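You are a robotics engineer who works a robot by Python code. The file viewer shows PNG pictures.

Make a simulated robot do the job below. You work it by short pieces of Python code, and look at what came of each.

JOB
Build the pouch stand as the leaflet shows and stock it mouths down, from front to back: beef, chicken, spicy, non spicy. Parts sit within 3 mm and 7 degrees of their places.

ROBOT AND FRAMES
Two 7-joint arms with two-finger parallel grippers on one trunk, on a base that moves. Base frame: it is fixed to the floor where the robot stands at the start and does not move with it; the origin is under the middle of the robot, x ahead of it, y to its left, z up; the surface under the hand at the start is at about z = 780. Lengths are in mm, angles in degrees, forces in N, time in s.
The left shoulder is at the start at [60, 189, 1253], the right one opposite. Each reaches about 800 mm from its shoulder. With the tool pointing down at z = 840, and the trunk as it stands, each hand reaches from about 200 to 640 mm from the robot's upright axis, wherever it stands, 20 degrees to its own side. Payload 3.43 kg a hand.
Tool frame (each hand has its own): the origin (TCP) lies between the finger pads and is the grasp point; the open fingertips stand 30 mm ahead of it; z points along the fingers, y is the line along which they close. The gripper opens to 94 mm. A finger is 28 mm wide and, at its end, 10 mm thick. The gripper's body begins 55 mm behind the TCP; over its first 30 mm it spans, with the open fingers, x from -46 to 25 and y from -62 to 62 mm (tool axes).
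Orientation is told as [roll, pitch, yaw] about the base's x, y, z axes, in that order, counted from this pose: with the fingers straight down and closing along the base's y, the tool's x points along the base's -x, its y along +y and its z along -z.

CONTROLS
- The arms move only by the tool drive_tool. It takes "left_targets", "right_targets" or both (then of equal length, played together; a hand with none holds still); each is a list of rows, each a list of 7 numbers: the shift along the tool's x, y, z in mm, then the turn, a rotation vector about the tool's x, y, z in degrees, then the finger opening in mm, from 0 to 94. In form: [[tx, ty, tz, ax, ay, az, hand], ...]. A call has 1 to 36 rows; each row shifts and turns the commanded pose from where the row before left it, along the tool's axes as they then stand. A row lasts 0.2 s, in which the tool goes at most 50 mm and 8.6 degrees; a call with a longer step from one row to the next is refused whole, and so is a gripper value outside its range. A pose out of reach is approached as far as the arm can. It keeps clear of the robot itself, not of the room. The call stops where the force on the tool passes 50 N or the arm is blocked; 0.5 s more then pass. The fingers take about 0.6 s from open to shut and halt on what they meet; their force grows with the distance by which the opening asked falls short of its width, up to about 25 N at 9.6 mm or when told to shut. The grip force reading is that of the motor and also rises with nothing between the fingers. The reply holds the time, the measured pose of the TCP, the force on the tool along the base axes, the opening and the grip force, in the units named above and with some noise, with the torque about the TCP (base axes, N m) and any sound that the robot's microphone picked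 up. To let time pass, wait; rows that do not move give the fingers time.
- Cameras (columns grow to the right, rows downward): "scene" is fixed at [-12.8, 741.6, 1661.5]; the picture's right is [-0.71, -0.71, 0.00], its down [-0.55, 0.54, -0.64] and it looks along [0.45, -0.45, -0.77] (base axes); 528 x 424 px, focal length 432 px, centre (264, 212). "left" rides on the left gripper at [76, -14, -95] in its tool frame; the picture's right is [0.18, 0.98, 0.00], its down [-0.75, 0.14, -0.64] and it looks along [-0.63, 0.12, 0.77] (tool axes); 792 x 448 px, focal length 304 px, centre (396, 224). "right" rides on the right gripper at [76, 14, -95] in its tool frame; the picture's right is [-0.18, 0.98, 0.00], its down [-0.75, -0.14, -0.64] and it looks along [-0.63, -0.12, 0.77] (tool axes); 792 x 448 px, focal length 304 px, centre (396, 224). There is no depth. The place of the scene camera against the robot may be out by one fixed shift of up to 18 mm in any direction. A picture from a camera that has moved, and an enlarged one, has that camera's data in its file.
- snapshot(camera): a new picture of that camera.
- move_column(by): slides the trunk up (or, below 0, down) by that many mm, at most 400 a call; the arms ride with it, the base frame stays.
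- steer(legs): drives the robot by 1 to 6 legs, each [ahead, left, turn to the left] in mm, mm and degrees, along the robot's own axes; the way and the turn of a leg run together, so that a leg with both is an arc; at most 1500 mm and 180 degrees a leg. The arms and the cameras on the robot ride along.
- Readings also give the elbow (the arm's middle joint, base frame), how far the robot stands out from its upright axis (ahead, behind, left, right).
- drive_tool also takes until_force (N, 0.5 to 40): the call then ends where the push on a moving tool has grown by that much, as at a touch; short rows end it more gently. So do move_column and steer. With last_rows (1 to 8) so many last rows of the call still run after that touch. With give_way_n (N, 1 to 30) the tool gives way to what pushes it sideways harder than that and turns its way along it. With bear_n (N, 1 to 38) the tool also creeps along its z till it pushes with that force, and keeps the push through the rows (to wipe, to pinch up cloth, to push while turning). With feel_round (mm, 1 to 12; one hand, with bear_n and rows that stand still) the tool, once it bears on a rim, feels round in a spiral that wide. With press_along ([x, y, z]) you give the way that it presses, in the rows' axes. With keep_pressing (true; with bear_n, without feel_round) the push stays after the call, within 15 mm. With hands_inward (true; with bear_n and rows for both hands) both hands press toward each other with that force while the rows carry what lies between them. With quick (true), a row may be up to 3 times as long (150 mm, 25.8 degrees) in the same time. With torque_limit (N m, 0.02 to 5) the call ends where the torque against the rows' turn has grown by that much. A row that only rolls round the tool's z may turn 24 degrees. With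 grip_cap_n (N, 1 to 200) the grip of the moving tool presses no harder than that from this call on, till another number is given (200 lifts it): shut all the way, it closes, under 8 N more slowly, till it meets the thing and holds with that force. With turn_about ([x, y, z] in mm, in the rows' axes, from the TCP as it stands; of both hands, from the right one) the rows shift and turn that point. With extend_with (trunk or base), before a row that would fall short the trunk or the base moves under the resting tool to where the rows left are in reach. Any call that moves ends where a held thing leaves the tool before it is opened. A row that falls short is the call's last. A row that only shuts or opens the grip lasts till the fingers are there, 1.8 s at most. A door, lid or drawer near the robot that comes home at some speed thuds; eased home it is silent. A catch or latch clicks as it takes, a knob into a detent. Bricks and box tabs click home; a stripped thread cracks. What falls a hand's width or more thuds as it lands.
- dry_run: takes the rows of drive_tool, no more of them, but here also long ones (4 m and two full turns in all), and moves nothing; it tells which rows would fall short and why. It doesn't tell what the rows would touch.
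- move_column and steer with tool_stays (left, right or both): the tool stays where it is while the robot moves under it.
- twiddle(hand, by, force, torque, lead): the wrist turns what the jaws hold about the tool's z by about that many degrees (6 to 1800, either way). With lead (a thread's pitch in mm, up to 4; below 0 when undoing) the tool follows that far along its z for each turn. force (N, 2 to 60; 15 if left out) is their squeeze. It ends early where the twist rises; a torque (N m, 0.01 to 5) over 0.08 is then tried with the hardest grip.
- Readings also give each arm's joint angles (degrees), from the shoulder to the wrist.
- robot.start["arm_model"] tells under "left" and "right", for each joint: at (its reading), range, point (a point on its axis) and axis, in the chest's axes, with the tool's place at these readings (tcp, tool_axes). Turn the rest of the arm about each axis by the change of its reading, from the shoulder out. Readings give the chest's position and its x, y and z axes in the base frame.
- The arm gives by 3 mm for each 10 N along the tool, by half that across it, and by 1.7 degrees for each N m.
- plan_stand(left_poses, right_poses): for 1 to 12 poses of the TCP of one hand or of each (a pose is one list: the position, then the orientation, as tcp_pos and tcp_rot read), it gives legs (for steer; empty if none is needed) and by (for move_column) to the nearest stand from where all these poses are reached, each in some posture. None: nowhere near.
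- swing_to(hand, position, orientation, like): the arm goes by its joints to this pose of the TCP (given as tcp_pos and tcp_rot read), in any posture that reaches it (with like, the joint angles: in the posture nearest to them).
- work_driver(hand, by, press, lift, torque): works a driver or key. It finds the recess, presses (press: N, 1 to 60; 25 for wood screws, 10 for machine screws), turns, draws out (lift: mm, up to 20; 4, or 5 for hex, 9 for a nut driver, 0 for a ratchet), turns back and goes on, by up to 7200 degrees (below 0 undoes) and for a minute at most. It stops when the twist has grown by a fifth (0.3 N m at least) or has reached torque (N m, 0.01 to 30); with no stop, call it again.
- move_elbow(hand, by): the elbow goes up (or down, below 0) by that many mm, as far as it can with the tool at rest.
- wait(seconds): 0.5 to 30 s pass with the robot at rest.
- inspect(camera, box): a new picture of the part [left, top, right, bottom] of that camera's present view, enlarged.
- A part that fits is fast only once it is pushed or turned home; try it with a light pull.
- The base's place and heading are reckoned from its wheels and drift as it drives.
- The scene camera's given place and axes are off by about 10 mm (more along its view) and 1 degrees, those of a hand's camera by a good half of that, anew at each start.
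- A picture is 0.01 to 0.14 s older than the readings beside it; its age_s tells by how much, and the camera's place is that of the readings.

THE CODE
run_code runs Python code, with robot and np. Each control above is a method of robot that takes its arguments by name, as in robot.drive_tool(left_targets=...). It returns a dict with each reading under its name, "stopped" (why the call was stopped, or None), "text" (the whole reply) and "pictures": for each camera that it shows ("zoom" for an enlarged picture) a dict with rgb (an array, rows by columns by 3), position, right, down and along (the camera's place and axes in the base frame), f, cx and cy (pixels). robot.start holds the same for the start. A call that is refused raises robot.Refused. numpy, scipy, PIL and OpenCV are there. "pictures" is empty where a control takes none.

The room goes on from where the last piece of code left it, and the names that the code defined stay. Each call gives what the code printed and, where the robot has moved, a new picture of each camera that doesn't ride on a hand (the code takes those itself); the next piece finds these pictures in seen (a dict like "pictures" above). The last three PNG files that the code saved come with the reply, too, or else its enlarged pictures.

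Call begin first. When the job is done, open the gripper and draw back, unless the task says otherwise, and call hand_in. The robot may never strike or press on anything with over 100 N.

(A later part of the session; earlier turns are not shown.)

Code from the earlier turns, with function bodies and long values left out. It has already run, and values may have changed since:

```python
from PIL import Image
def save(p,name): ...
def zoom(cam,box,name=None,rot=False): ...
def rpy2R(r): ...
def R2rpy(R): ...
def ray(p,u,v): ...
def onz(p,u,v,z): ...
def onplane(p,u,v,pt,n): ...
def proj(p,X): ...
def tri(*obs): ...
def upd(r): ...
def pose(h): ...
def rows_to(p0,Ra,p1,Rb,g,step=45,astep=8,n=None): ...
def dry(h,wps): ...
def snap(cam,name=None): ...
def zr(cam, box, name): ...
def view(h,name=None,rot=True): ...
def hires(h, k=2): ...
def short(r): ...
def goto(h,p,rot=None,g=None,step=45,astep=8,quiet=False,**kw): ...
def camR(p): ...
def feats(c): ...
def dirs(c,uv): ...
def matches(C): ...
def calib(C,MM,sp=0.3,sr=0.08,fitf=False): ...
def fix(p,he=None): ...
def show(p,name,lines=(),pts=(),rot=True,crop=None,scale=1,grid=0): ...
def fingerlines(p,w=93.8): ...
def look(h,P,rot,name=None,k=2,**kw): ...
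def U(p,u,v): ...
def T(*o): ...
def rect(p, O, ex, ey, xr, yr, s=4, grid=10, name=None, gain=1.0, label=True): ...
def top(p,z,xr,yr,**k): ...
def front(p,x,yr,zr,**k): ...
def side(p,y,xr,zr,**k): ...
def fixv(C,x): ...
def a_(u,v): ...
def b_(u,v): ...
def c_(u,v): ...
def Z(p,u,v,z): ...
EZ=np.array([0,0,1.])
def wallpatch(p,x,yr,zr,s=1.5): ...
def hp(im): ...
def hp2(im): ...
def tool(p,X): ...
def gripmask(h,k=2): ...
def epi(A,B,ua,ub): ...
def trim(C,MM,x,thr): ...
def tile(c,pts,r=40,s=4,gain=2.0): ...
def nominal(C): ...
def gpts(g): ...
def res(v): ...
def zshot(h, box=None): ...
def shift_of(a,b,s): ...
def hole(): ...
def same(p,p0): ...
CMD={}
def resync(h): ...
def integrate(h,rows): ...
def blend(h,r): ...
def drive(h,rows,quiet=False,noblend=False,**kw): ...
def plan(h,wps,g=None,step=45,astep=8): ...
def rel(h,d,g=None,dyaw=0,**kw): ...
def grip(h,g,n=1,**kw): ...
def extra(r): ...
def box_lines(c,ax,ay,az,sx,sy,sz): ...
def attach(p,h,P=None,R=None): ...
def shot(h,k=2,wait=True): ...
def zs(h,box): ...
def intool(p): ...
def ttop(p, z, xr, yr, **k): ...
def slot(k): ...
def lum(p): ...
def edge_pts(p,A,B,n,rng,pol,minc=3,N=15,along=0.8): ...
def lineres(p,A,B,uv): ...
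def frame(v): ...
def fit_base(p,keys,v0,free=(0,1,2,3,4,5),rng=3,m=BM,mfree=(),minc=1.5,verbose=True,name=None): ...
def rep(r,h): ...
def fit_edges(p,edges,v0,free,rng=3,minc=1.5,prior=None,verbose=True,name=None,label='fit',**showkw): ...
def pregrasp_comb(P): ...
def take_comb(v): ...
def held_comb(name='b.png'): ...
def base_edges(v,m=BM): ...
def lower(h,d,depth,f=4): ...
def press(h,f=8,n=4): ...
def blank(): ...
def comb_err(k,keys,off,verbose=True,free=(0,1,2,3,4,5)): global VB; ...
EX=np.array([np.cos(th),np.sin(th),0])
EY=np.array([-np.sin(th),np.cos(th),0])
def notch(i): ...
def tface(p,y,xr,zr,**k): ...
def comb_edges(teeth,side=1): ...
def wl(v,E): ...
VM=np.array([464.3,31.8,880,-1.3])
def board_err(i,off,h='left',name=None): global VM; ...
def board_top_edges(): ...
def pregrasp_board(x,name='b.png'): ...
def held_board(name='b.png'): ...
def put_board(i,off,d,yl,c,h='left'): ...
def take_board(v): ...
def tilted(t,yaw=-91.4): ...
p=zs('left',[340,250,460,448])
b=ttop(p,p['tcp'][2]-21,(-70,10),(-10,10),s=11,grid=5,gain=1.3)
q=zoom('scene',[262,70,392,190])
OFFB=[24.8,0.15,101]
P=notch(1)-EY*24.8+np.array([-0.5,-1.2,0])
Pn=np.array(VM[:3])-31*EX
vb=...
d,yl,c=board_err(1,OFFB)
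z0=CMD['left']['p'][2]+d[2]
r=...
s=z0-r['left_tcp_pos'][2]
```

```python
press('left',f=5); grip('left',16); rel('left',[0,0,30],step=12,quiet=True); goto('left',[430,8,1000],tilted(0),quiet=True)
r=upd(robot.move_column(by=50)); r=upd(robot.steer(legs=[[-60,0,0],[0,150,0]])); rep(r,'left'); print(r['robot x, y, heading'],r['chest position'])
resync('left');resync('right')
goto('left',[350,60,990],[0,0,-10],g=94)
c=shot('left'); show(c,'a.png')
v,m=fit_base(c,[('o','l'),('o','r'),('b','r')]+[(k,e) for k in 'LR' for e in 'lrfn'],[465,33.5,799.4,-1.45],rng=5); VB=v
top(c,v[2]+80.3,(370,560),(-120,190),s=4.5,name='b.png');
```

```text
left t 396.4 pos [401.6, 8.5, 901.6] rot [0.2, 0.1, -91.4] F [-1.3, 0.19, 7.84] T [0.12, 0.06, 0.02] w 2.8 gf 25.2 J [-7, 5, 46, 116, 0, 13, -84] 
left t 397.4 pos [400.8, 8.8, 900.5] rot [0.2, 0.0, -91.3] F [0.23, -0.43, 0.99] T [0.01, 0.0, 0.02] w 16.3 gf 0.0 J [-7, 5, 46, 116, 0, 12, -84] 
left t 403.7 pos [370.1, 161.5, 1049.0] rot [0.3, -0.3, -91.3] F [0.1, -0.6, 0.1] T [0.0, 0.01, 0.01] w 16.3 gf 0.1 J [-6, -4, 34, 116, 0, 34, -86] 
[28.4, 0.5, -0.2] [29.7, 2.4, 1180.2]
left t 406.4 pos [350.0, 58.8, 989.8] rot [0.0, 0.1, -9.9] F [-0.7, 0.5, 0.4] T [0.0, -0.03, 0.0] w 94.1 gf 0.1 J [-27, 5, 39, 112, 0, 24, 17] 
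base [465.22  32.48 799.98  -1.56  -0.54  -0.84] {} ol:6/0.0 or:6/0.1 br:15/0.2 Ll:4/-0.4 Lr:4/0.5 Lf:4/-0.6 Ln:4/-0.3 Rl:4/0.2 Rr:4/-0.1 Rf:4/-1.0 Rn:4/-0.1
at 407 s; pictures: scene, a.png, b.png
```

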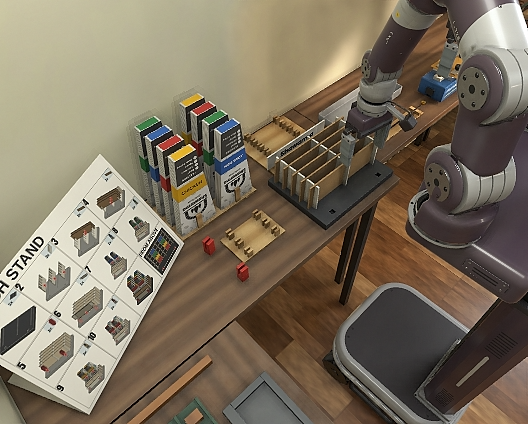

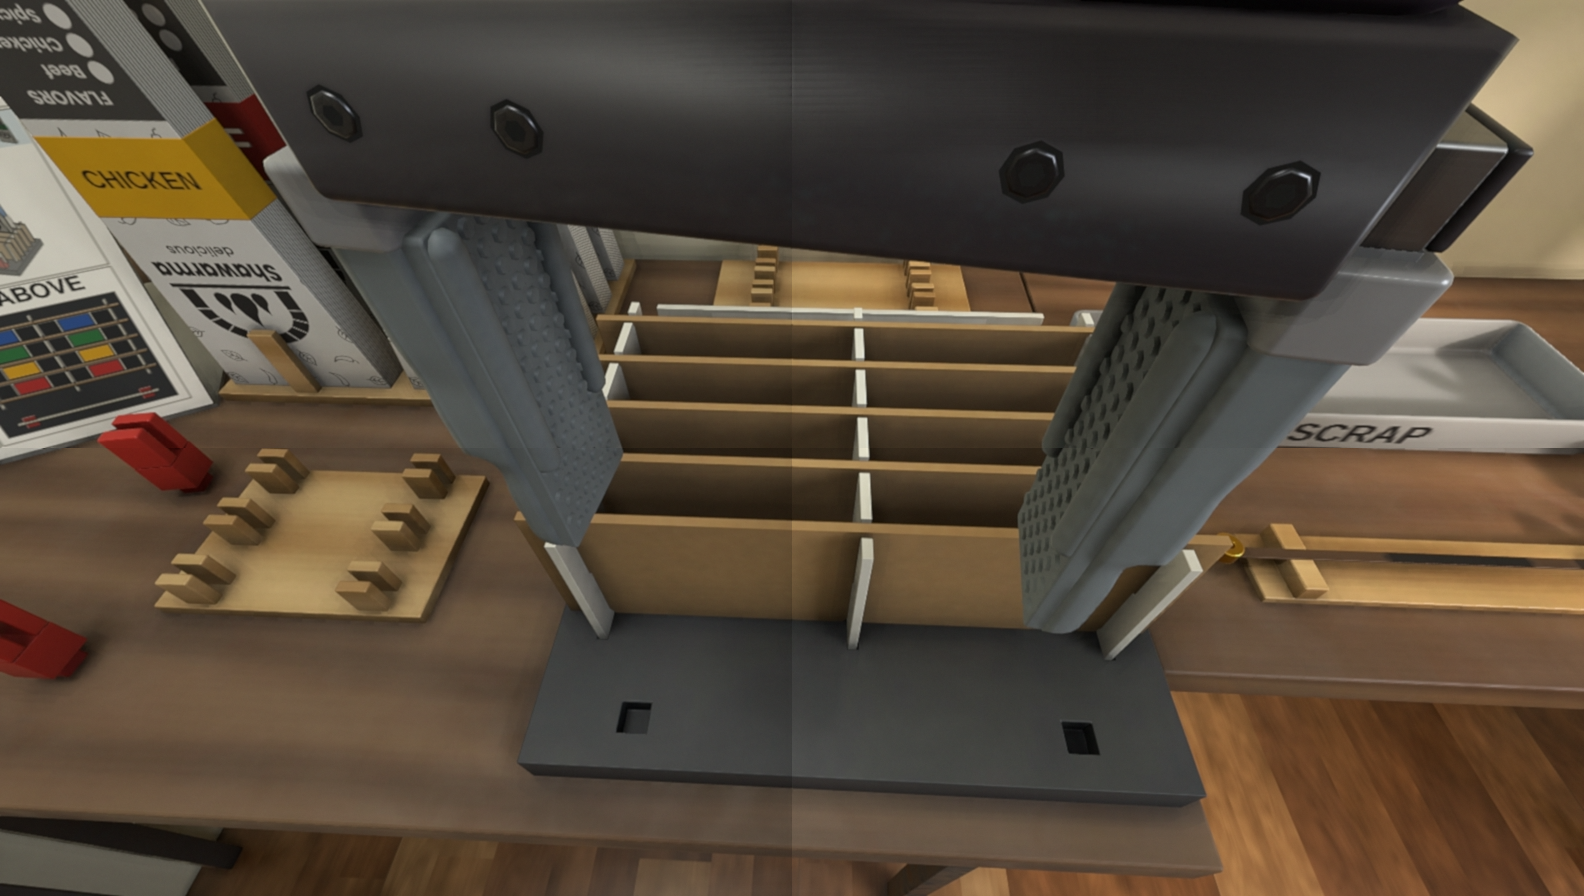

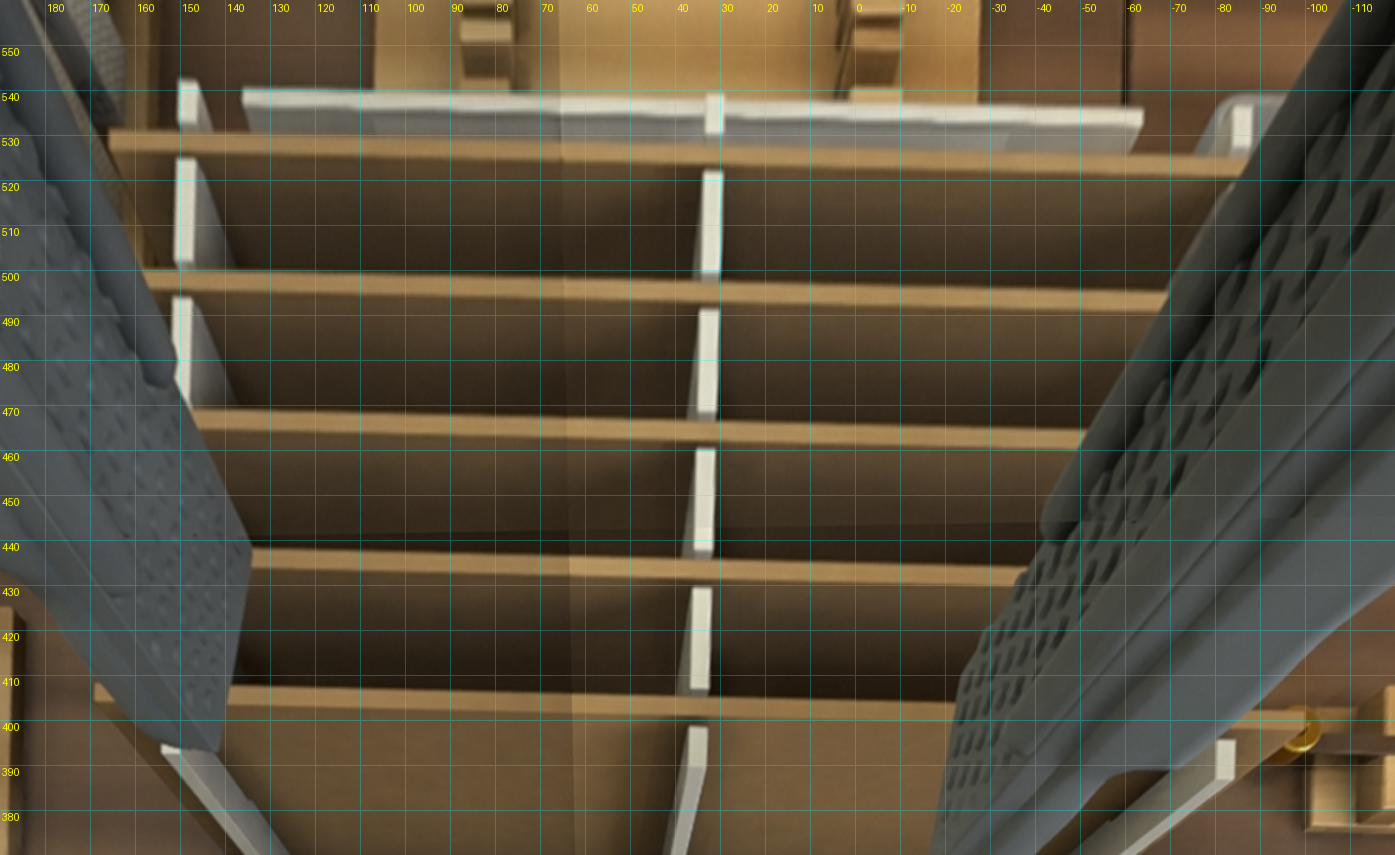

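```python
goto('left',[340,300,960],[0,0,-1.4],g=50,quiet=True)
goto('left',[330,422,880],[0,0,-1.4],g=94)
K1=shot('left'); show(K1,'a.png',crop=[500,150,1100,750],scale=1.5)
goto('left',[400,340,900],[0,0,70])
K2=shot('left'); show(K2,'b.png')
```

```text
left t 410.2 pos [330.8, 422.8, 881.1] rot [0.2, -0.1, -1.8] F [0.4, 0.3, -0.1] T [0.02, 0.0, 0.0] w 93.7 gf 0.2 J [44, 27, 44, 95, 0, 14, -45] 
left t 412.9 pos [401.8, 341.0, 899.1] rot [0.0, -0.1, 69.9] F [0.0, 0.5, -0.1] T [0.01, 0.02, -0.01] w 93.7 gf 0.1 J [26, 26, 42, 95, 0, 18, 44]
at 413 s; pictures: scene, a.png, b.png
```

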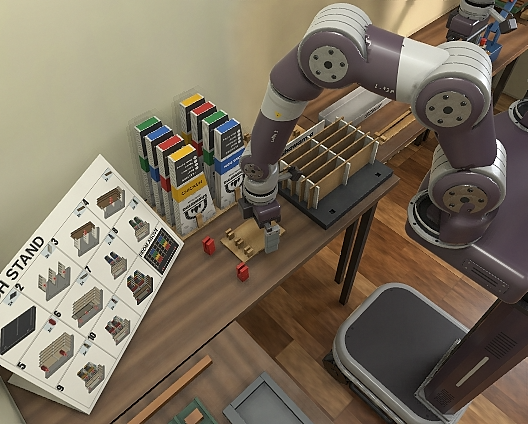

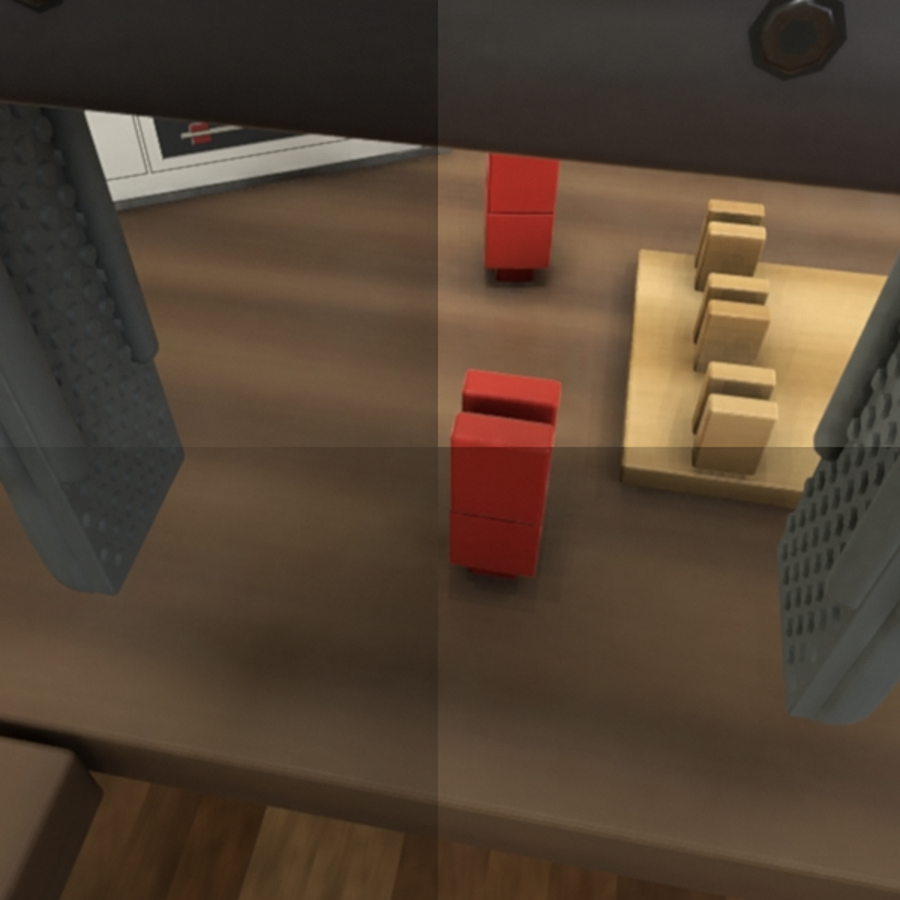

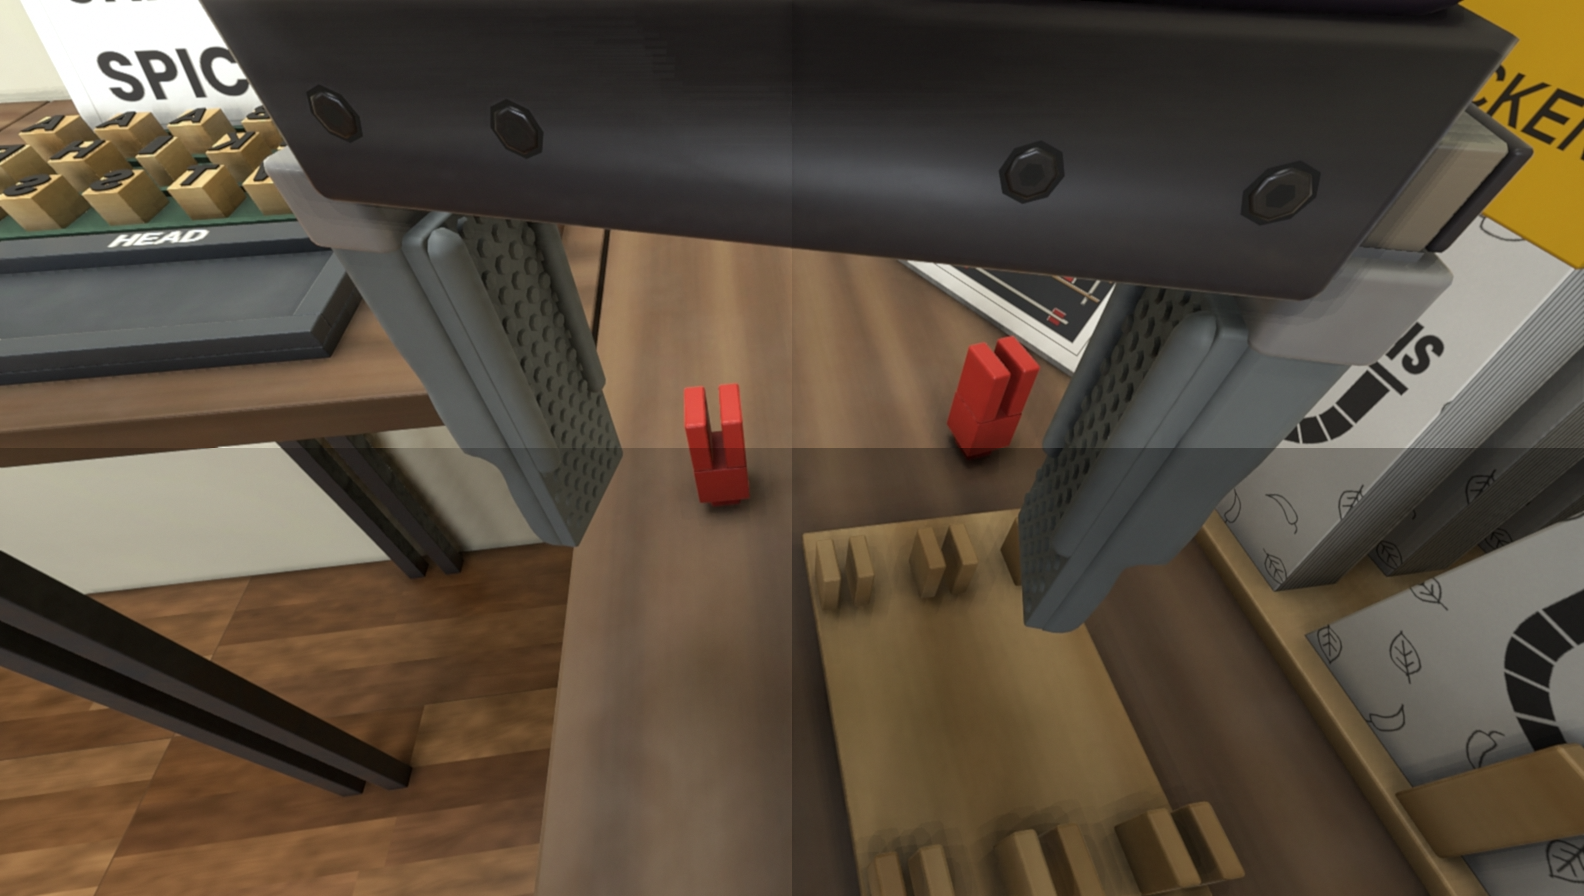

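```python
p=zs('left',[320,180,410,265]); q=zs('left',[450,160,540,240])
print(T((K1,500+452/1.5,150+438/1.5),(K2,684,390)), T((K1,500+553/1.5,150+447/1.5),(K2,685,428)),T((K1,500+561/1.5,150+381/1.5),(K2,742,424)))
a=top(p,832,(363,403),(402,442),s=10,grid=5); b=top(K1,832,(363,403),(402,442),s=10,grid=5); d=top(q,832,(473,513),(408,448),s=10,grid=5)
Image.fromarray(np.hstack([a,b,d])).save('a.png')
a=side(p,412.3,(363,403),(770,840),s=10,grid=5,gain=1.4); b=front(K1,373.3,(402,442),(770,840),s=10,grid=5,gain=1.4)
Image.fromarray(np.hstack([a,b])).save('b.png')
```

```text
(array([372.6, 429.2, 831.9]), [0.54, 0.54]) (array([372.3, 409.7, 833.1]), [0.4, 0.4]) (array([391.5, 409.6, 831.8]), [0.43, 0.43])
at 413 s; pictures: a.png, b.png
```

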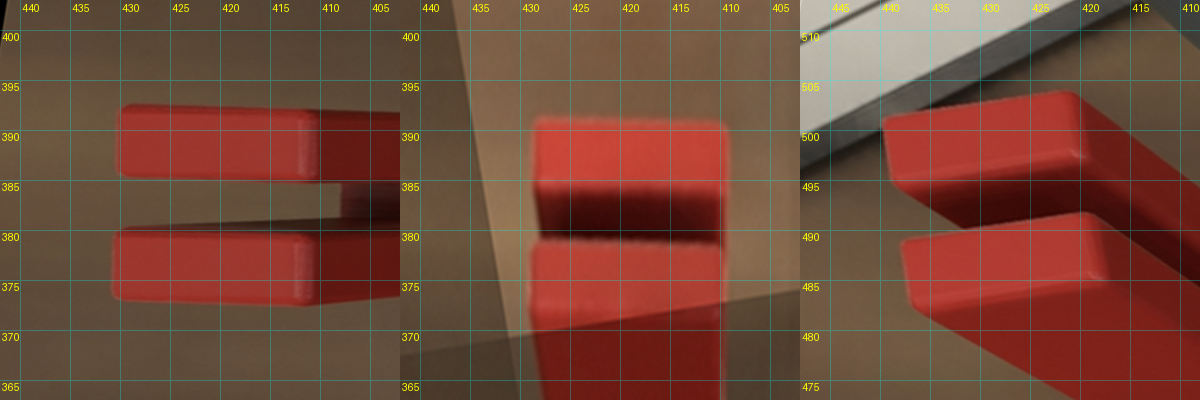

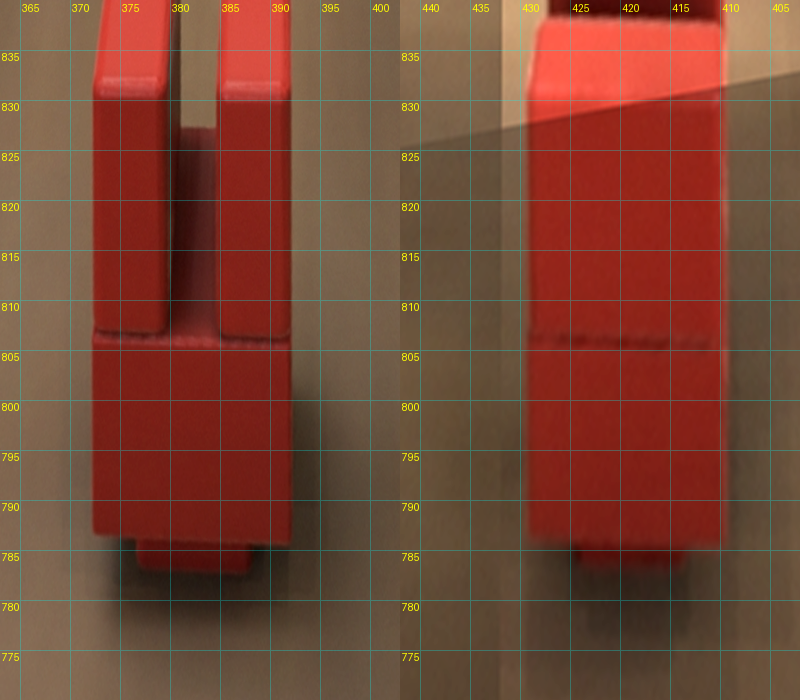

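```python
goto('left',[382,400,900],[0,0,-1.5],g=44,quiet=True)
goto('left',[382,419.8,878],[0,0,-1.5],g=44)
p=zs('left',[350,250,470,380]); print(p['tcp'],R2rpy(p['R']))
a=ttop(p,831.5,(-25,25),(-25,25),s=12,grid=5); Image.fromarray(a).save('a.png')
```

```text
left t 416.7 pos [382.2, 419.4, 877.8] rot [-0.2, 0.1, -1.5] F [0.3, 0.9, -0.1] T [-0.05, -0.01, 0.01] w 44.0 gf 0.1 J [38, 33, 40, 88, 0, 20, -40] 
[382.  419.7 878. ] [-0.   0.  -1.5]
at 417 s; pictures: scene, a.png
```

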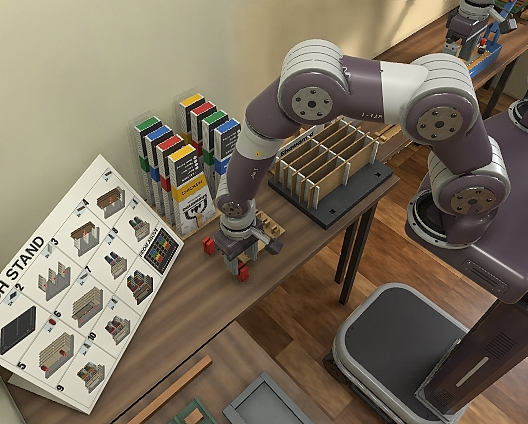

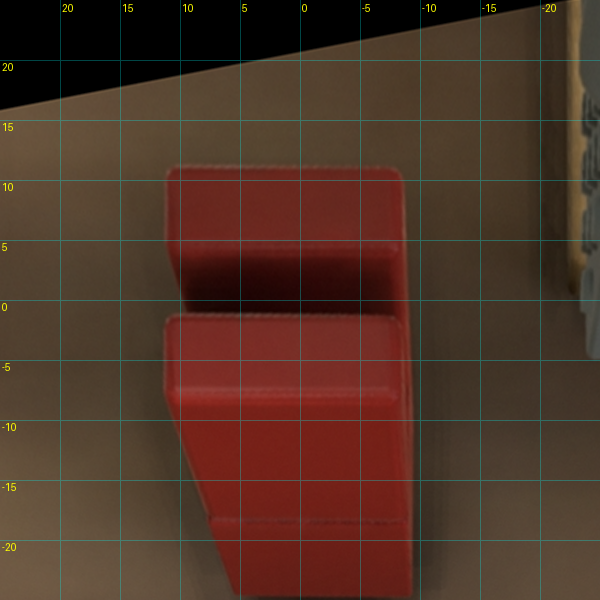

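```python
rel('left',1.4*EX+1.3*EY,quiet=True)
r=rel('left',[0,0,830-CMD['left']['p'][2]],step=10,until_force=4); assert not r['stopped']
grip('left',27,n=2); grip('left',0,grip_cap_n=200); r=rel('left',[0,0,10],step=5); r=rel('left',[0,0,50],step=15)
def held_clip(name='a.png',zt=1.5):
    p=zs('left',[350,215,460,370]); z=p['tcp'][2]; R=p['R']
    a=ttop(p,z+zt,(-25,15),(-20,20),s=12,grid=5,gain=1.4)
    b=rect(p,p['tcp']+R[:,0]*10,R[:,1],R[:,2],(20,-20),(-5,60),s=12,grid=5,gain=1.4)
    a=np.vstack([a,np.zeros((b.shape[0]-a.shape[0],a.shape[1],3),np.uint8)]); Image.fromarray(np.hstack([a,b])).save(name)
held_clip()
```

```text
left t 419.6 pos [384.3, 420.7, 829.3] rot [-0.2, 0.1, -1.5] F [-0.6, 0.2, -0.2] T [-0.01, 0.01, 0.03] w 44.0 gf 0.1 J [38, 41, 41, 82, 0, 16, -40] 
left t 420.4 pos [384.5, 420.5, 829.3] rot [-0.2, 0.2, -1.5] F [-0.1, 0.02, 0.17] T [0.01, -0.01, 0.03] w 27.1 gf 0.0 J [38, 41, 41, 82, 0, 16, -40] 
left t 421.0 pos [383.9, 420.7, 831.5] rot [0.0, -0.2, -1.6] F [-0.25, 0.34, -0.02] T [0.0, 0.04, 0.0] w 21.6 gf 25.2 J [38, 41, 41, 82, 0, 15, -40] 
left t 421.7 pos [383.3, 420.1, 840.8] rot [0.1, -0.3, -1.6] F [0.0, 0.1, 0.2] T [-0.01, 0.03, -0.01] w 21.5 gf 25.3 J [38, 39, 41, 84, 0, 16, -40] 
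left t 423.1 pos [383.2, 419.7, 890.0] rot [0.0, -0.2, -1.6] F [0.3, 0.1, -0.7] T [-0.02, 0.0, -0.03] w 21.5 gf 24.8 J [38, 31, 40, 89, 0, 20, -40]
at 423 s; pictures: scene, a.png
```

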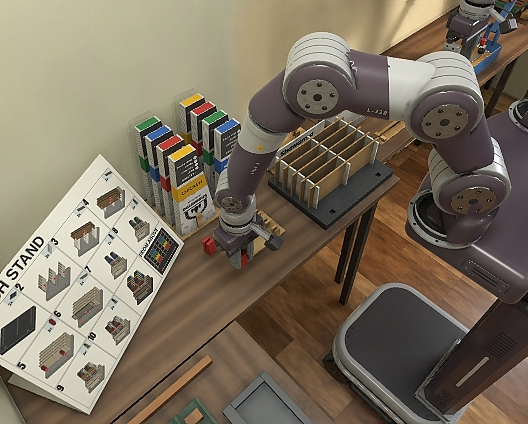

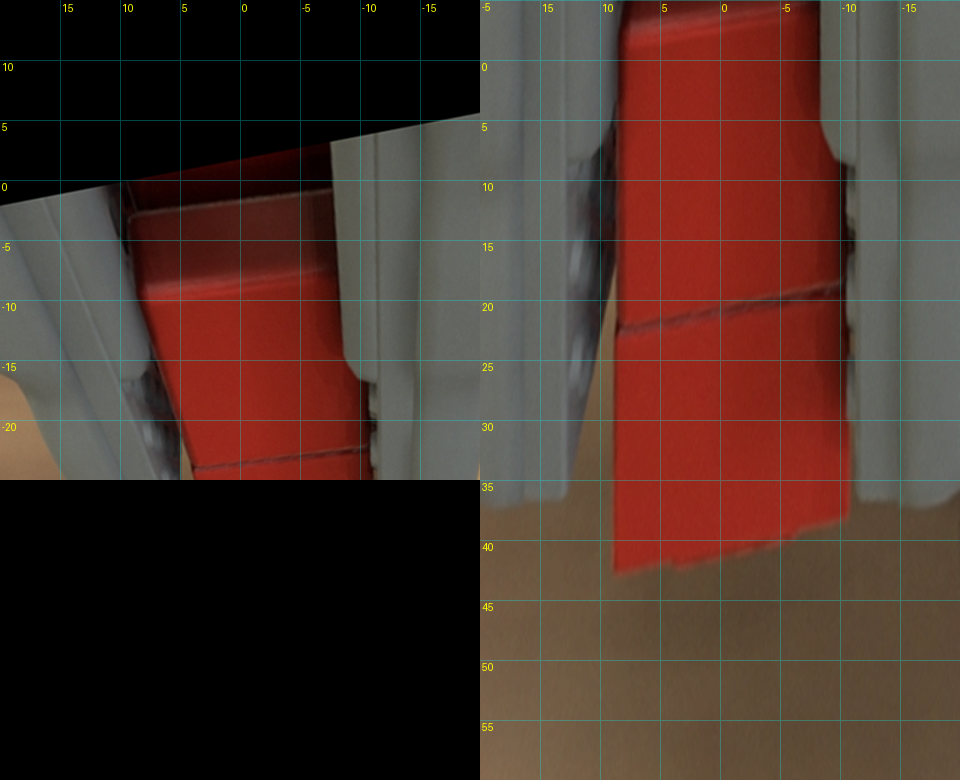

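```python
r=rel('left',[0,0,-54],step=12); r=rel('left',[0,0,-9],step=1,until_force=2)
grip('left',25,n=2); grip('left',40,n=2)
rel('left',[0,0,45],step=10,quiet=True); resync('left')
p=zs('left',[350,250,470,380]); print(p['tcp'],R2rpy(p['R']))
a=ttop(p,831.5,(-25,25),(-25,25),s=12,grid=5,name='a.png')
```

```text
left t 424.4 pos [383.6, 420.7, 836.2] rot [0.0, 0.1, -1.6] F [-0.3, 0.4, -0.3] T [-0.02, 0.01, -0.02] w 21.5 gf 25.4 J [38, 40, 41, 83, 0, 16, -40] 
(resync)
left t 426.6 pos [383.6, 419.5, 830.4] rot [0.0, 0.0, -1.6] F [0.0, -0.4, -0.2] T [0.0, 0.02, -0.01] w 21.5 gf 24.4 J [38, 41, 41, 82, 0, 15, -40] STOP stopped in row 8 (left hand): the force on the tool changed by as much as was asked; the c
left t 427.1 pos [383.1, 421.2, 830.5] rot [0.0, 0.1, -1.6] F [0.13, 0.02, -0.06] T [0.0, -0.03, 0.0] w 24.6 gf 0.1 J [38, 41, 41, 82, 0, 15, -40] 
left t 427.9 pos [383.3, 421.0, 830.4] rot [0.0, 0.2, -1.6] F [0.24, -0.1, -0.37] T [0.02, 0.02, -0.03] w 39.6 gf 0.1 J [38, 41, 41, 82, 0, 16, -40] 
[383.7 419.8 875.1] [ 0.   0.1 -1.6]
at 429 s; pictures: scene, a.png
```

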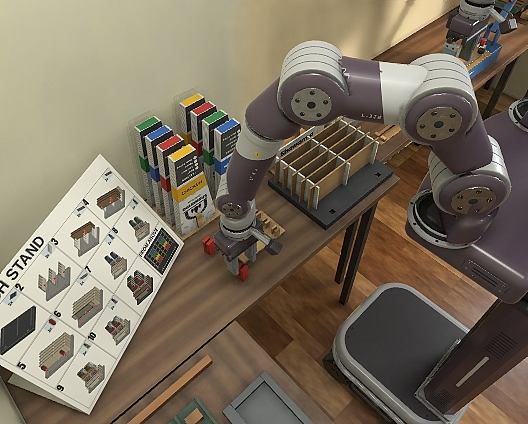

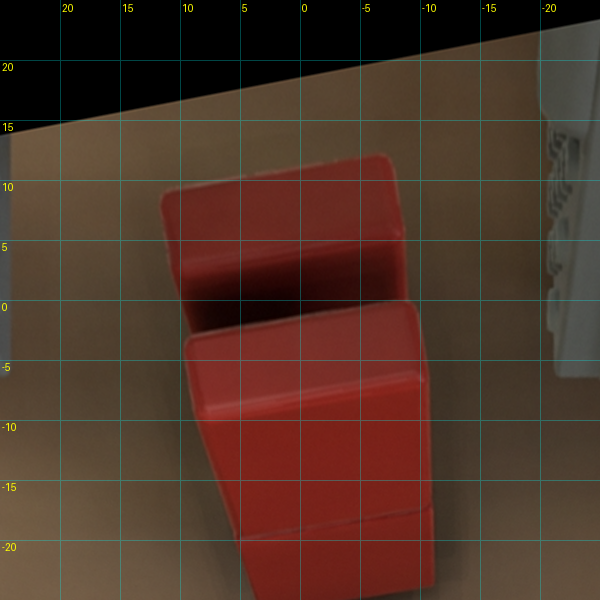

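```python
rel('left',1.2*EX+0.5*EY,dyaw=9.5,quiet=True)
r=rel('left',[0,0,845-CMD['left']['p'][2]],step=10,until_force=4); assert not r['stopped']
grip('left',25,n=2); grip('left',0); r=rel('left',[0,0,10],step=5); r=rel('left',[0,0,40],step=15)
def held_clip(name='a.png',zt=-13.5):
    p=zs('left',[340,220,470,380]); z=p['tcp'][2]; R=p['R']
    a=ttop(p,z+zt,(-25,15),(-20,20),s=12,grid=5,gain=1.4)
    b=rect(p,p['tcp']+R[:,0]*10,R[:,1],R[:,2],(20,-20),(8,73),s=12,grid=5,gain=1.4)
    a=np.vstack([a,np.zeros((b.shape[0]-a.shape[0],a.shape[1],3),np.uint8)]); Image.fromarray(np.hstack([a,b])).save(name)
held_clip()
```

```text
left t 431.6 pos [385.7, 420.7, 845.2] rot [0.2, -0.2, 8.2] F [0.1, -0.6, -0.3] T [0.02, 0.01, -0.02] w 39.6 gf 0.2 J [38, 39, 41, 84, 0, 16, -30] 
left t 432.4 pos [385.8, 420.6, 845.2] rot [0.1, -0.2, 8.2] F [-0.05, 0.08, 0.07] T [-0.03, 0.03, 0.02] w 24.7 gf 0.0 J [38, 39, 41, 84, 0, 17, -30] 
left t 433.0 pos [385.2, 421.1, 845.2] rot [0.1, -0.1, 8.2] F [-0.04, -0.16, -0.17] T [0.0, 0.0, -0.02] w 19.1 gf 25.0 J [38, 39, 41, 84, 0, 17, -30] 
left t 433.8 pos [384.6, 421.4, 856.3] rot [0.1, -0.1, 8.2] F [-0.3, 0.1, -0.8] T [-0.02, 0.02, -0.03] w 19.1 gf 25.1 J [38, 37, 40, 85, 0, 18, -30] 
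left t 434.8 pos [383.9, 422.0, 895.6] rot [0.1, -0.1, 8.2] F [-0.1, 0.0, -0.5] T [-0.02, -0.03, 0.01] w 19.1 gf 24.7 J [38, 31, 39, 89, 0, 21, -30]
at 435 s; pictures: scene, a.png
```

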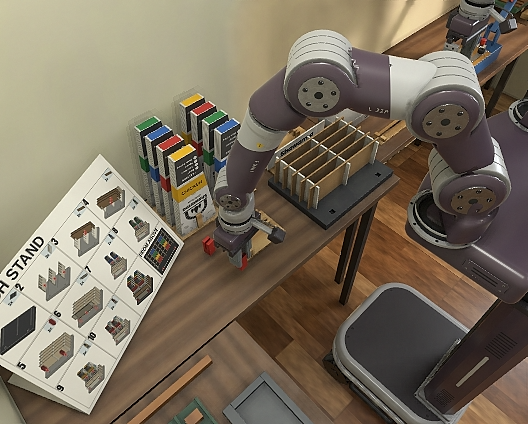

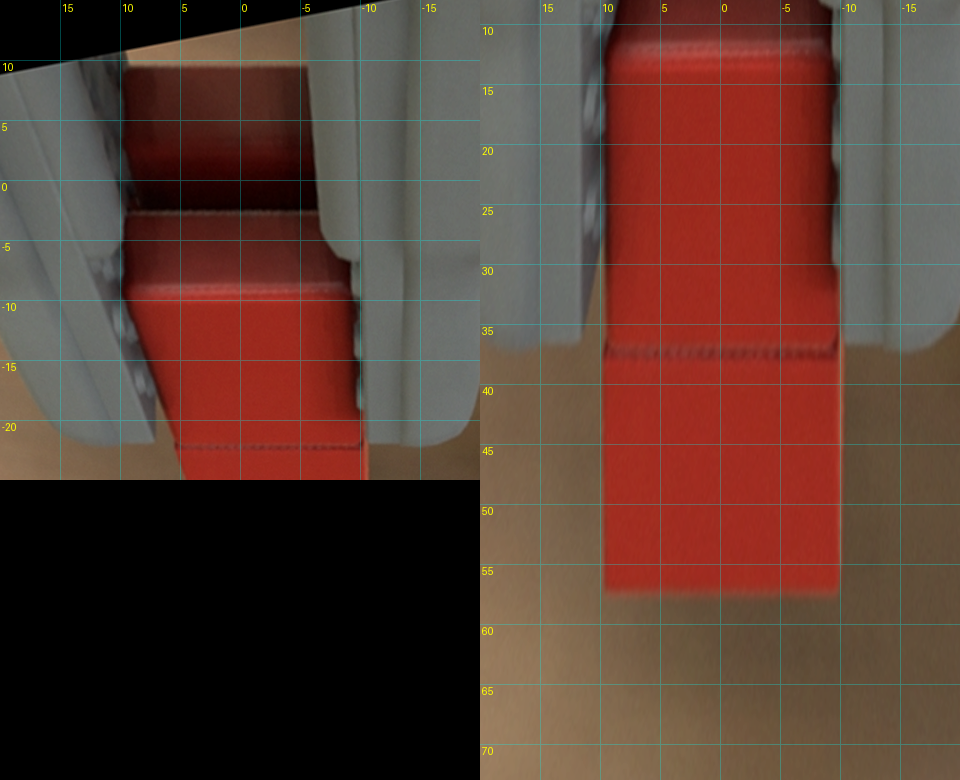

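```python
goto('left',[350,330,920],[0,0,-1.45],quiet=True)
r=upd(robot.move_column(by=-40,tool_stays='left')); resync('left'); resync('right')
goto('left',[345,200,915],[0,0,-1.45],quiet=True)
goto('left',[356.5,130.9,900],[0,0,-1.45],quiet=True)
goto('left',[356.5,130.9,880],[0,0,-1.45],step=10)
c=shot('left'); show(c,'a.png',scale=0.7)
p=zs('left',[330,300,490,400]); ttop(p,799.3,(-30,10),(-30,30),s=14,grid=5,gain=2,name='b.png'); print(p['tcp'],R2rpy(p['R']))
```

```text
left t 440.7 pos [356.7, 131.9, 878.6] rot [0.2, 0.1, -1.5] F [0.1, 0.3, 0.3] T [0.01, 0.0, -0.01] w 19.1 gf 25.0 J [-12, 14, 47, 110, -1, 10, 12] 
[356.5 131.2 879.6] [ 0.1  0.  -1.5]
at 441 s; pictures: scene, a.png, b.png
```

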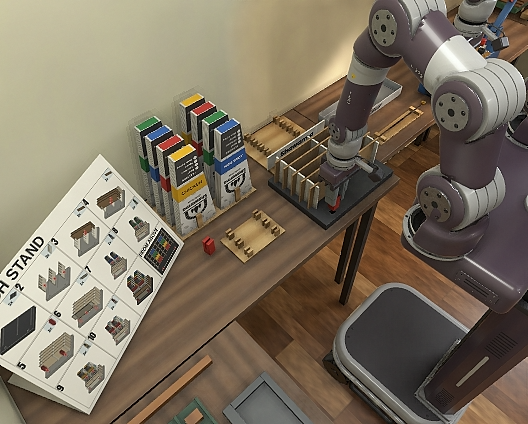

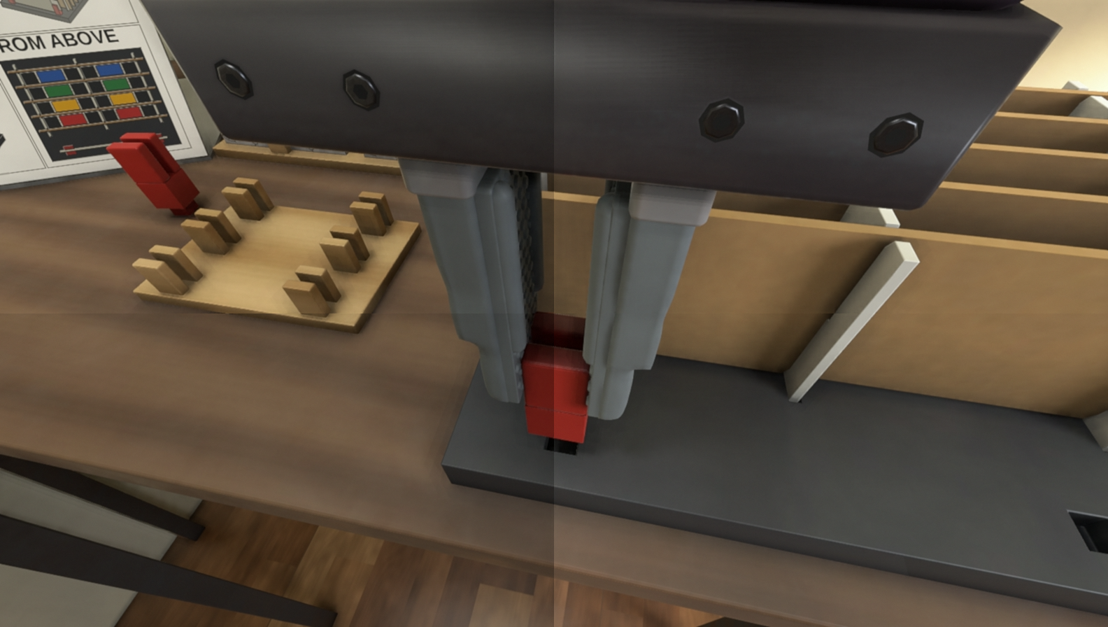

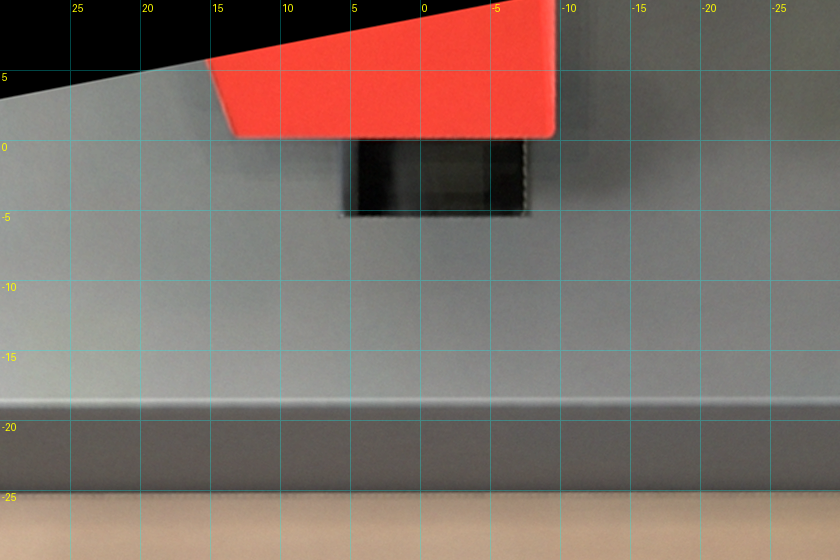

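```python
rel('left',1.0*EX-1.1*EY+[0,0,-8],step=4,quiet=True); upd(robot.wait(seconds=0.5))
p=zs('left',[330,300,490,400]); ttop(p,799.3,(-30,10),(-30,30),s=14,grid=5,gain=2,name='b.png'); print(p['tcp'],R2rpy(p['R']))
```

```text
[357.5 130.  871.7] [ 0.1  0.  -1.5]
at 443 s; pictures: scene, b.png
```

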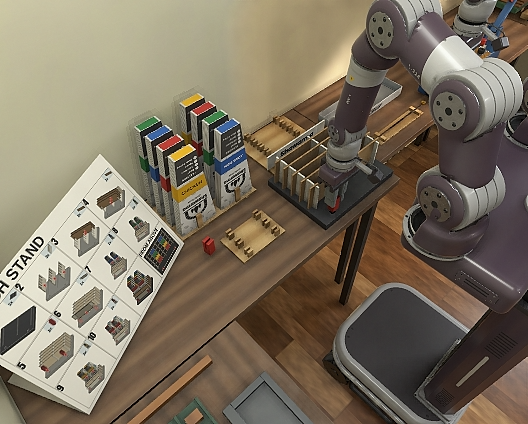

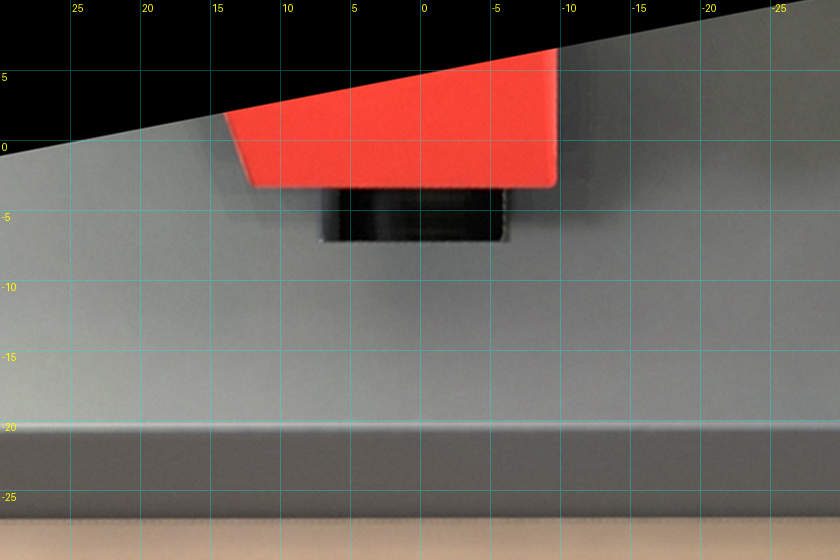

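```python
rel('left',-0.7*EX+0.3*EY+[0,0,-3.5],step=2,quiet=True)
r=rel('left',[0,0,-14],step=1.2,until_force=3)
p=zs('left',[330,260,490,400]); ttop(p,r['left_tcp_pos'][2]-58,(-30,10),(-30,30),s=14,grid=5,gain=2,name='b.png'); zoom('scene',[310,180,360,225],'a.png');
```

```text
(resync)
left t 446.0 pos [356.7, 129.9, 858.6] rot [0.2, 0.1, -1.5] F [0.2, -0.3, 0.1] T [-0.01, 0.01, -0.03] w 19.1 gf 25.1 J [-12, 17, 49, 107, -1, 7, 12] STOP stopped in row 10 (left hand): the force on the tool changed by as much as was asked; the
at 446 s; pictures: scene, b.png, a.png
```

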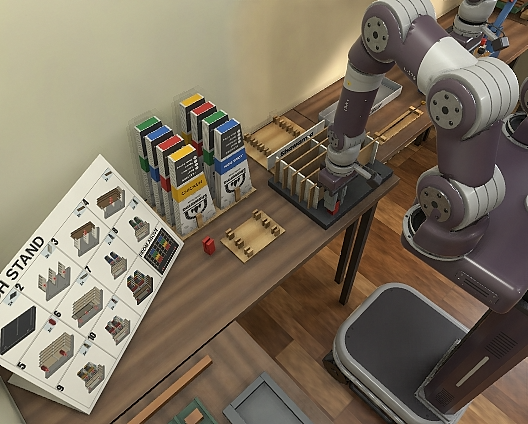

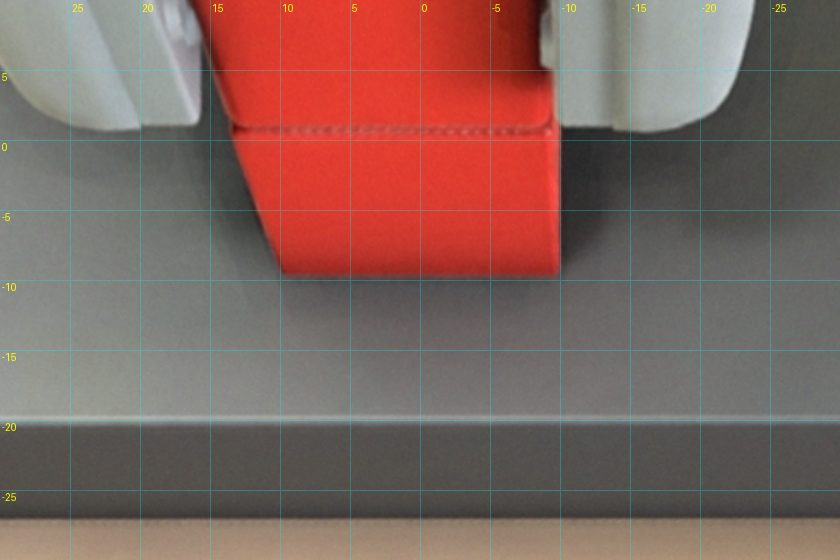

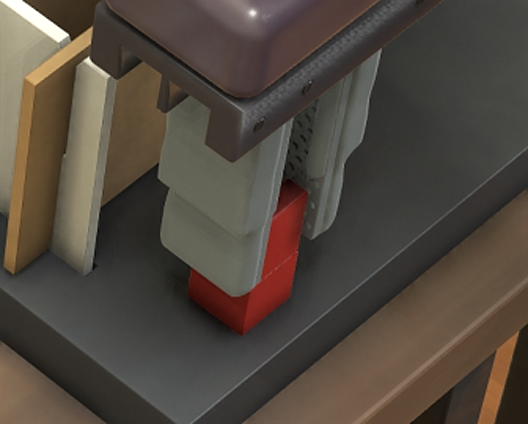

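```python
press('left',f=7); grip('left',25,n=2); grip('left',40,n=2); rel('left',[0,0,60],step=10,quiet=True)
goto('left',[350,260,930],[0,0,0],quiet=True); goto('left',[470,420,910],[0,0,8.5],quiet=True)
goto('left',[493,428.7,878],[0,0,8.5],step=15); upd(robot.wait(seconds=0.5))
p=zs('left',[350,250,470,380]); print(p['tcp'],R2rpy(p['R']))
a=ttop(p,831.8,(-25,25),(-25,25),s=12,grid=5,name='a.png')
```

```text
left t 447.7 pos [357.7, 128.6, 858.3] rot [0.4, 0.0, -1.7] F [-1.16, 0.12, 7.61] T [-0.03, 0.01, -0.03] w 19.1 gf 25.4 J [-12, 17, 49, 107, -2, 7, 13] 
left t 448.9 pos [357.0, 130.4, 857.1] rot [0.3, 0.1, -1.7] F [-0.11, -0.11, 0.61] T [0.01, 0.0, 0.0] w 25.1 gf 0.1 J [-12, 17, 49, 107, -1, 7, 12] 
left t 449.7 pos [357.0, 129.1, 857.9] rot [0.2, 0.2, -1.6] F [-0.01, -0.05, -0.06] T [0.0, -0.02, 0.02] w 39.9 gf 0.1 J [-12, 17, 49, 107, -1, 7, 12] 
left t 455.6 pos [493.1, 428.6, 878.0] rot [-0.1, 0.0, 8.4] F [-0.7, -0.5, -0.6] T [0.0, -0.01, -0.02] w 39.9 gf 0.2 J [31, 44, 27, 71, 0, 38, -22] 
[493.  428.7 878. ] [-0.   0.   8.5]
at 456 s; pictures: scene, a.png
```

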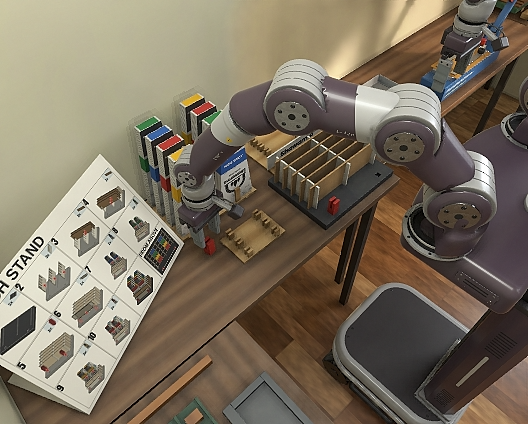

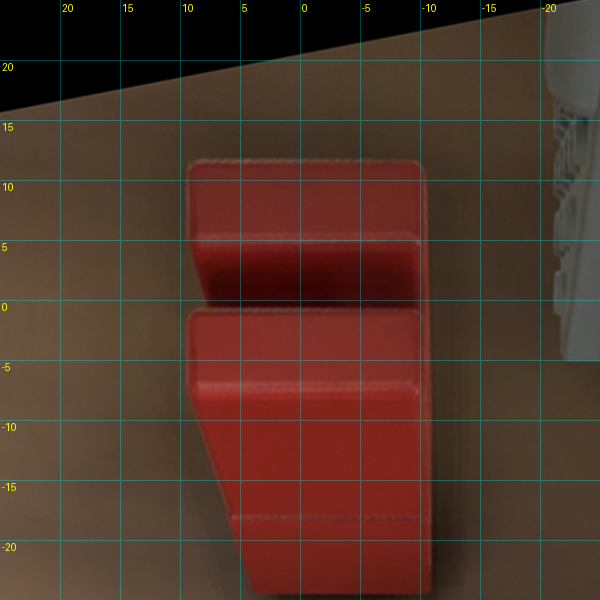

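```python
rel('left',-2.0*CMD['left']['R'][:,0]-0.5*CMD['left']['R'][:,1],quiet=True)
r=rel('left',[0,0,845-CMD['left']['p'][2]],step=10,until_force=4); assert not r['stopped']
grip('left',25,n=2); grip('left',0); r=rel('left',[0,0,10],step=5,quiet=True); r=rel('left',[0,0,50],step=15)
held_clip()
goto('left',[345,250,955],[0,0,-1.45],quiet=True); goto('left',[345,-50,950],[0,0,-1.45],quiet=True)
goto('left',[352.6,-60,900],[0,0,-1.45],quiet=True,step=25)
goto('left',[352.6,-60,879],[0,0,-1.45],step=10); upd(robot.wait(seconds=0.5))
p=zs('left',[330,300,490,400]); ttop(p,799.8,(-30,10),(-30,30),s=14,grid=5,gain=2,name='b.png'); print(p['tcp'],R2rpy(p['R']))
```

```text
left t 458.5 pos [494.3, 427.7, 844.8] rot [-0.1, 0.0, 8.4] F [0.5, -0.8, -0.3] T [-0.03, 0.01, 0.0] w 39.9 gf 0.1 J [31, 49, 27, 68, 0, 36, -22] 
left t 459.2 pos [494.5, 427.5, 844.6] rot [-0.1, 0.0, 8.4] F [0.06, -0.24, -0.11] T [0.0, -0.02, 0.0] w 25.5 gf 0.0 J [31, 49, 27, 68, 0, 36, -22] 
left t 459.8 pos [495.1, 429.1, 844.7] rot [-0.1, 0.1, 8.4] F [0.2, -0.14, 0.2] T [0.01, -0.01, 0.0] w 19.0 gf 24.6 J [31, 49, 27, 68, 0, 36, -22] 
left t 462.0 pos [494.8, 426.2, 904.6] rot [-0.1, 0.1, 8.4] F [-0.3, -0.7, -1.0] T [-0.02, 0.01, -0.01] w 19.0 gf 25.2 J [31, 41, 26, 72, 0, 41, -22] 
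left t 468.1 pos [353.1, -60.5, 877.6] rot [-0.2, 0.3, -1.1] F [0.3, -0.2, -0.8] T [-0.01, 0.03, 0.02] w 19.0 gf 24.8 J [-43, 26, 38, 93, 0, 22, 42] 
[352.7 -60.1 878.8] [-0.   0.  -1.4]
at 469 s; pictures: scene, a.png, b.png
```

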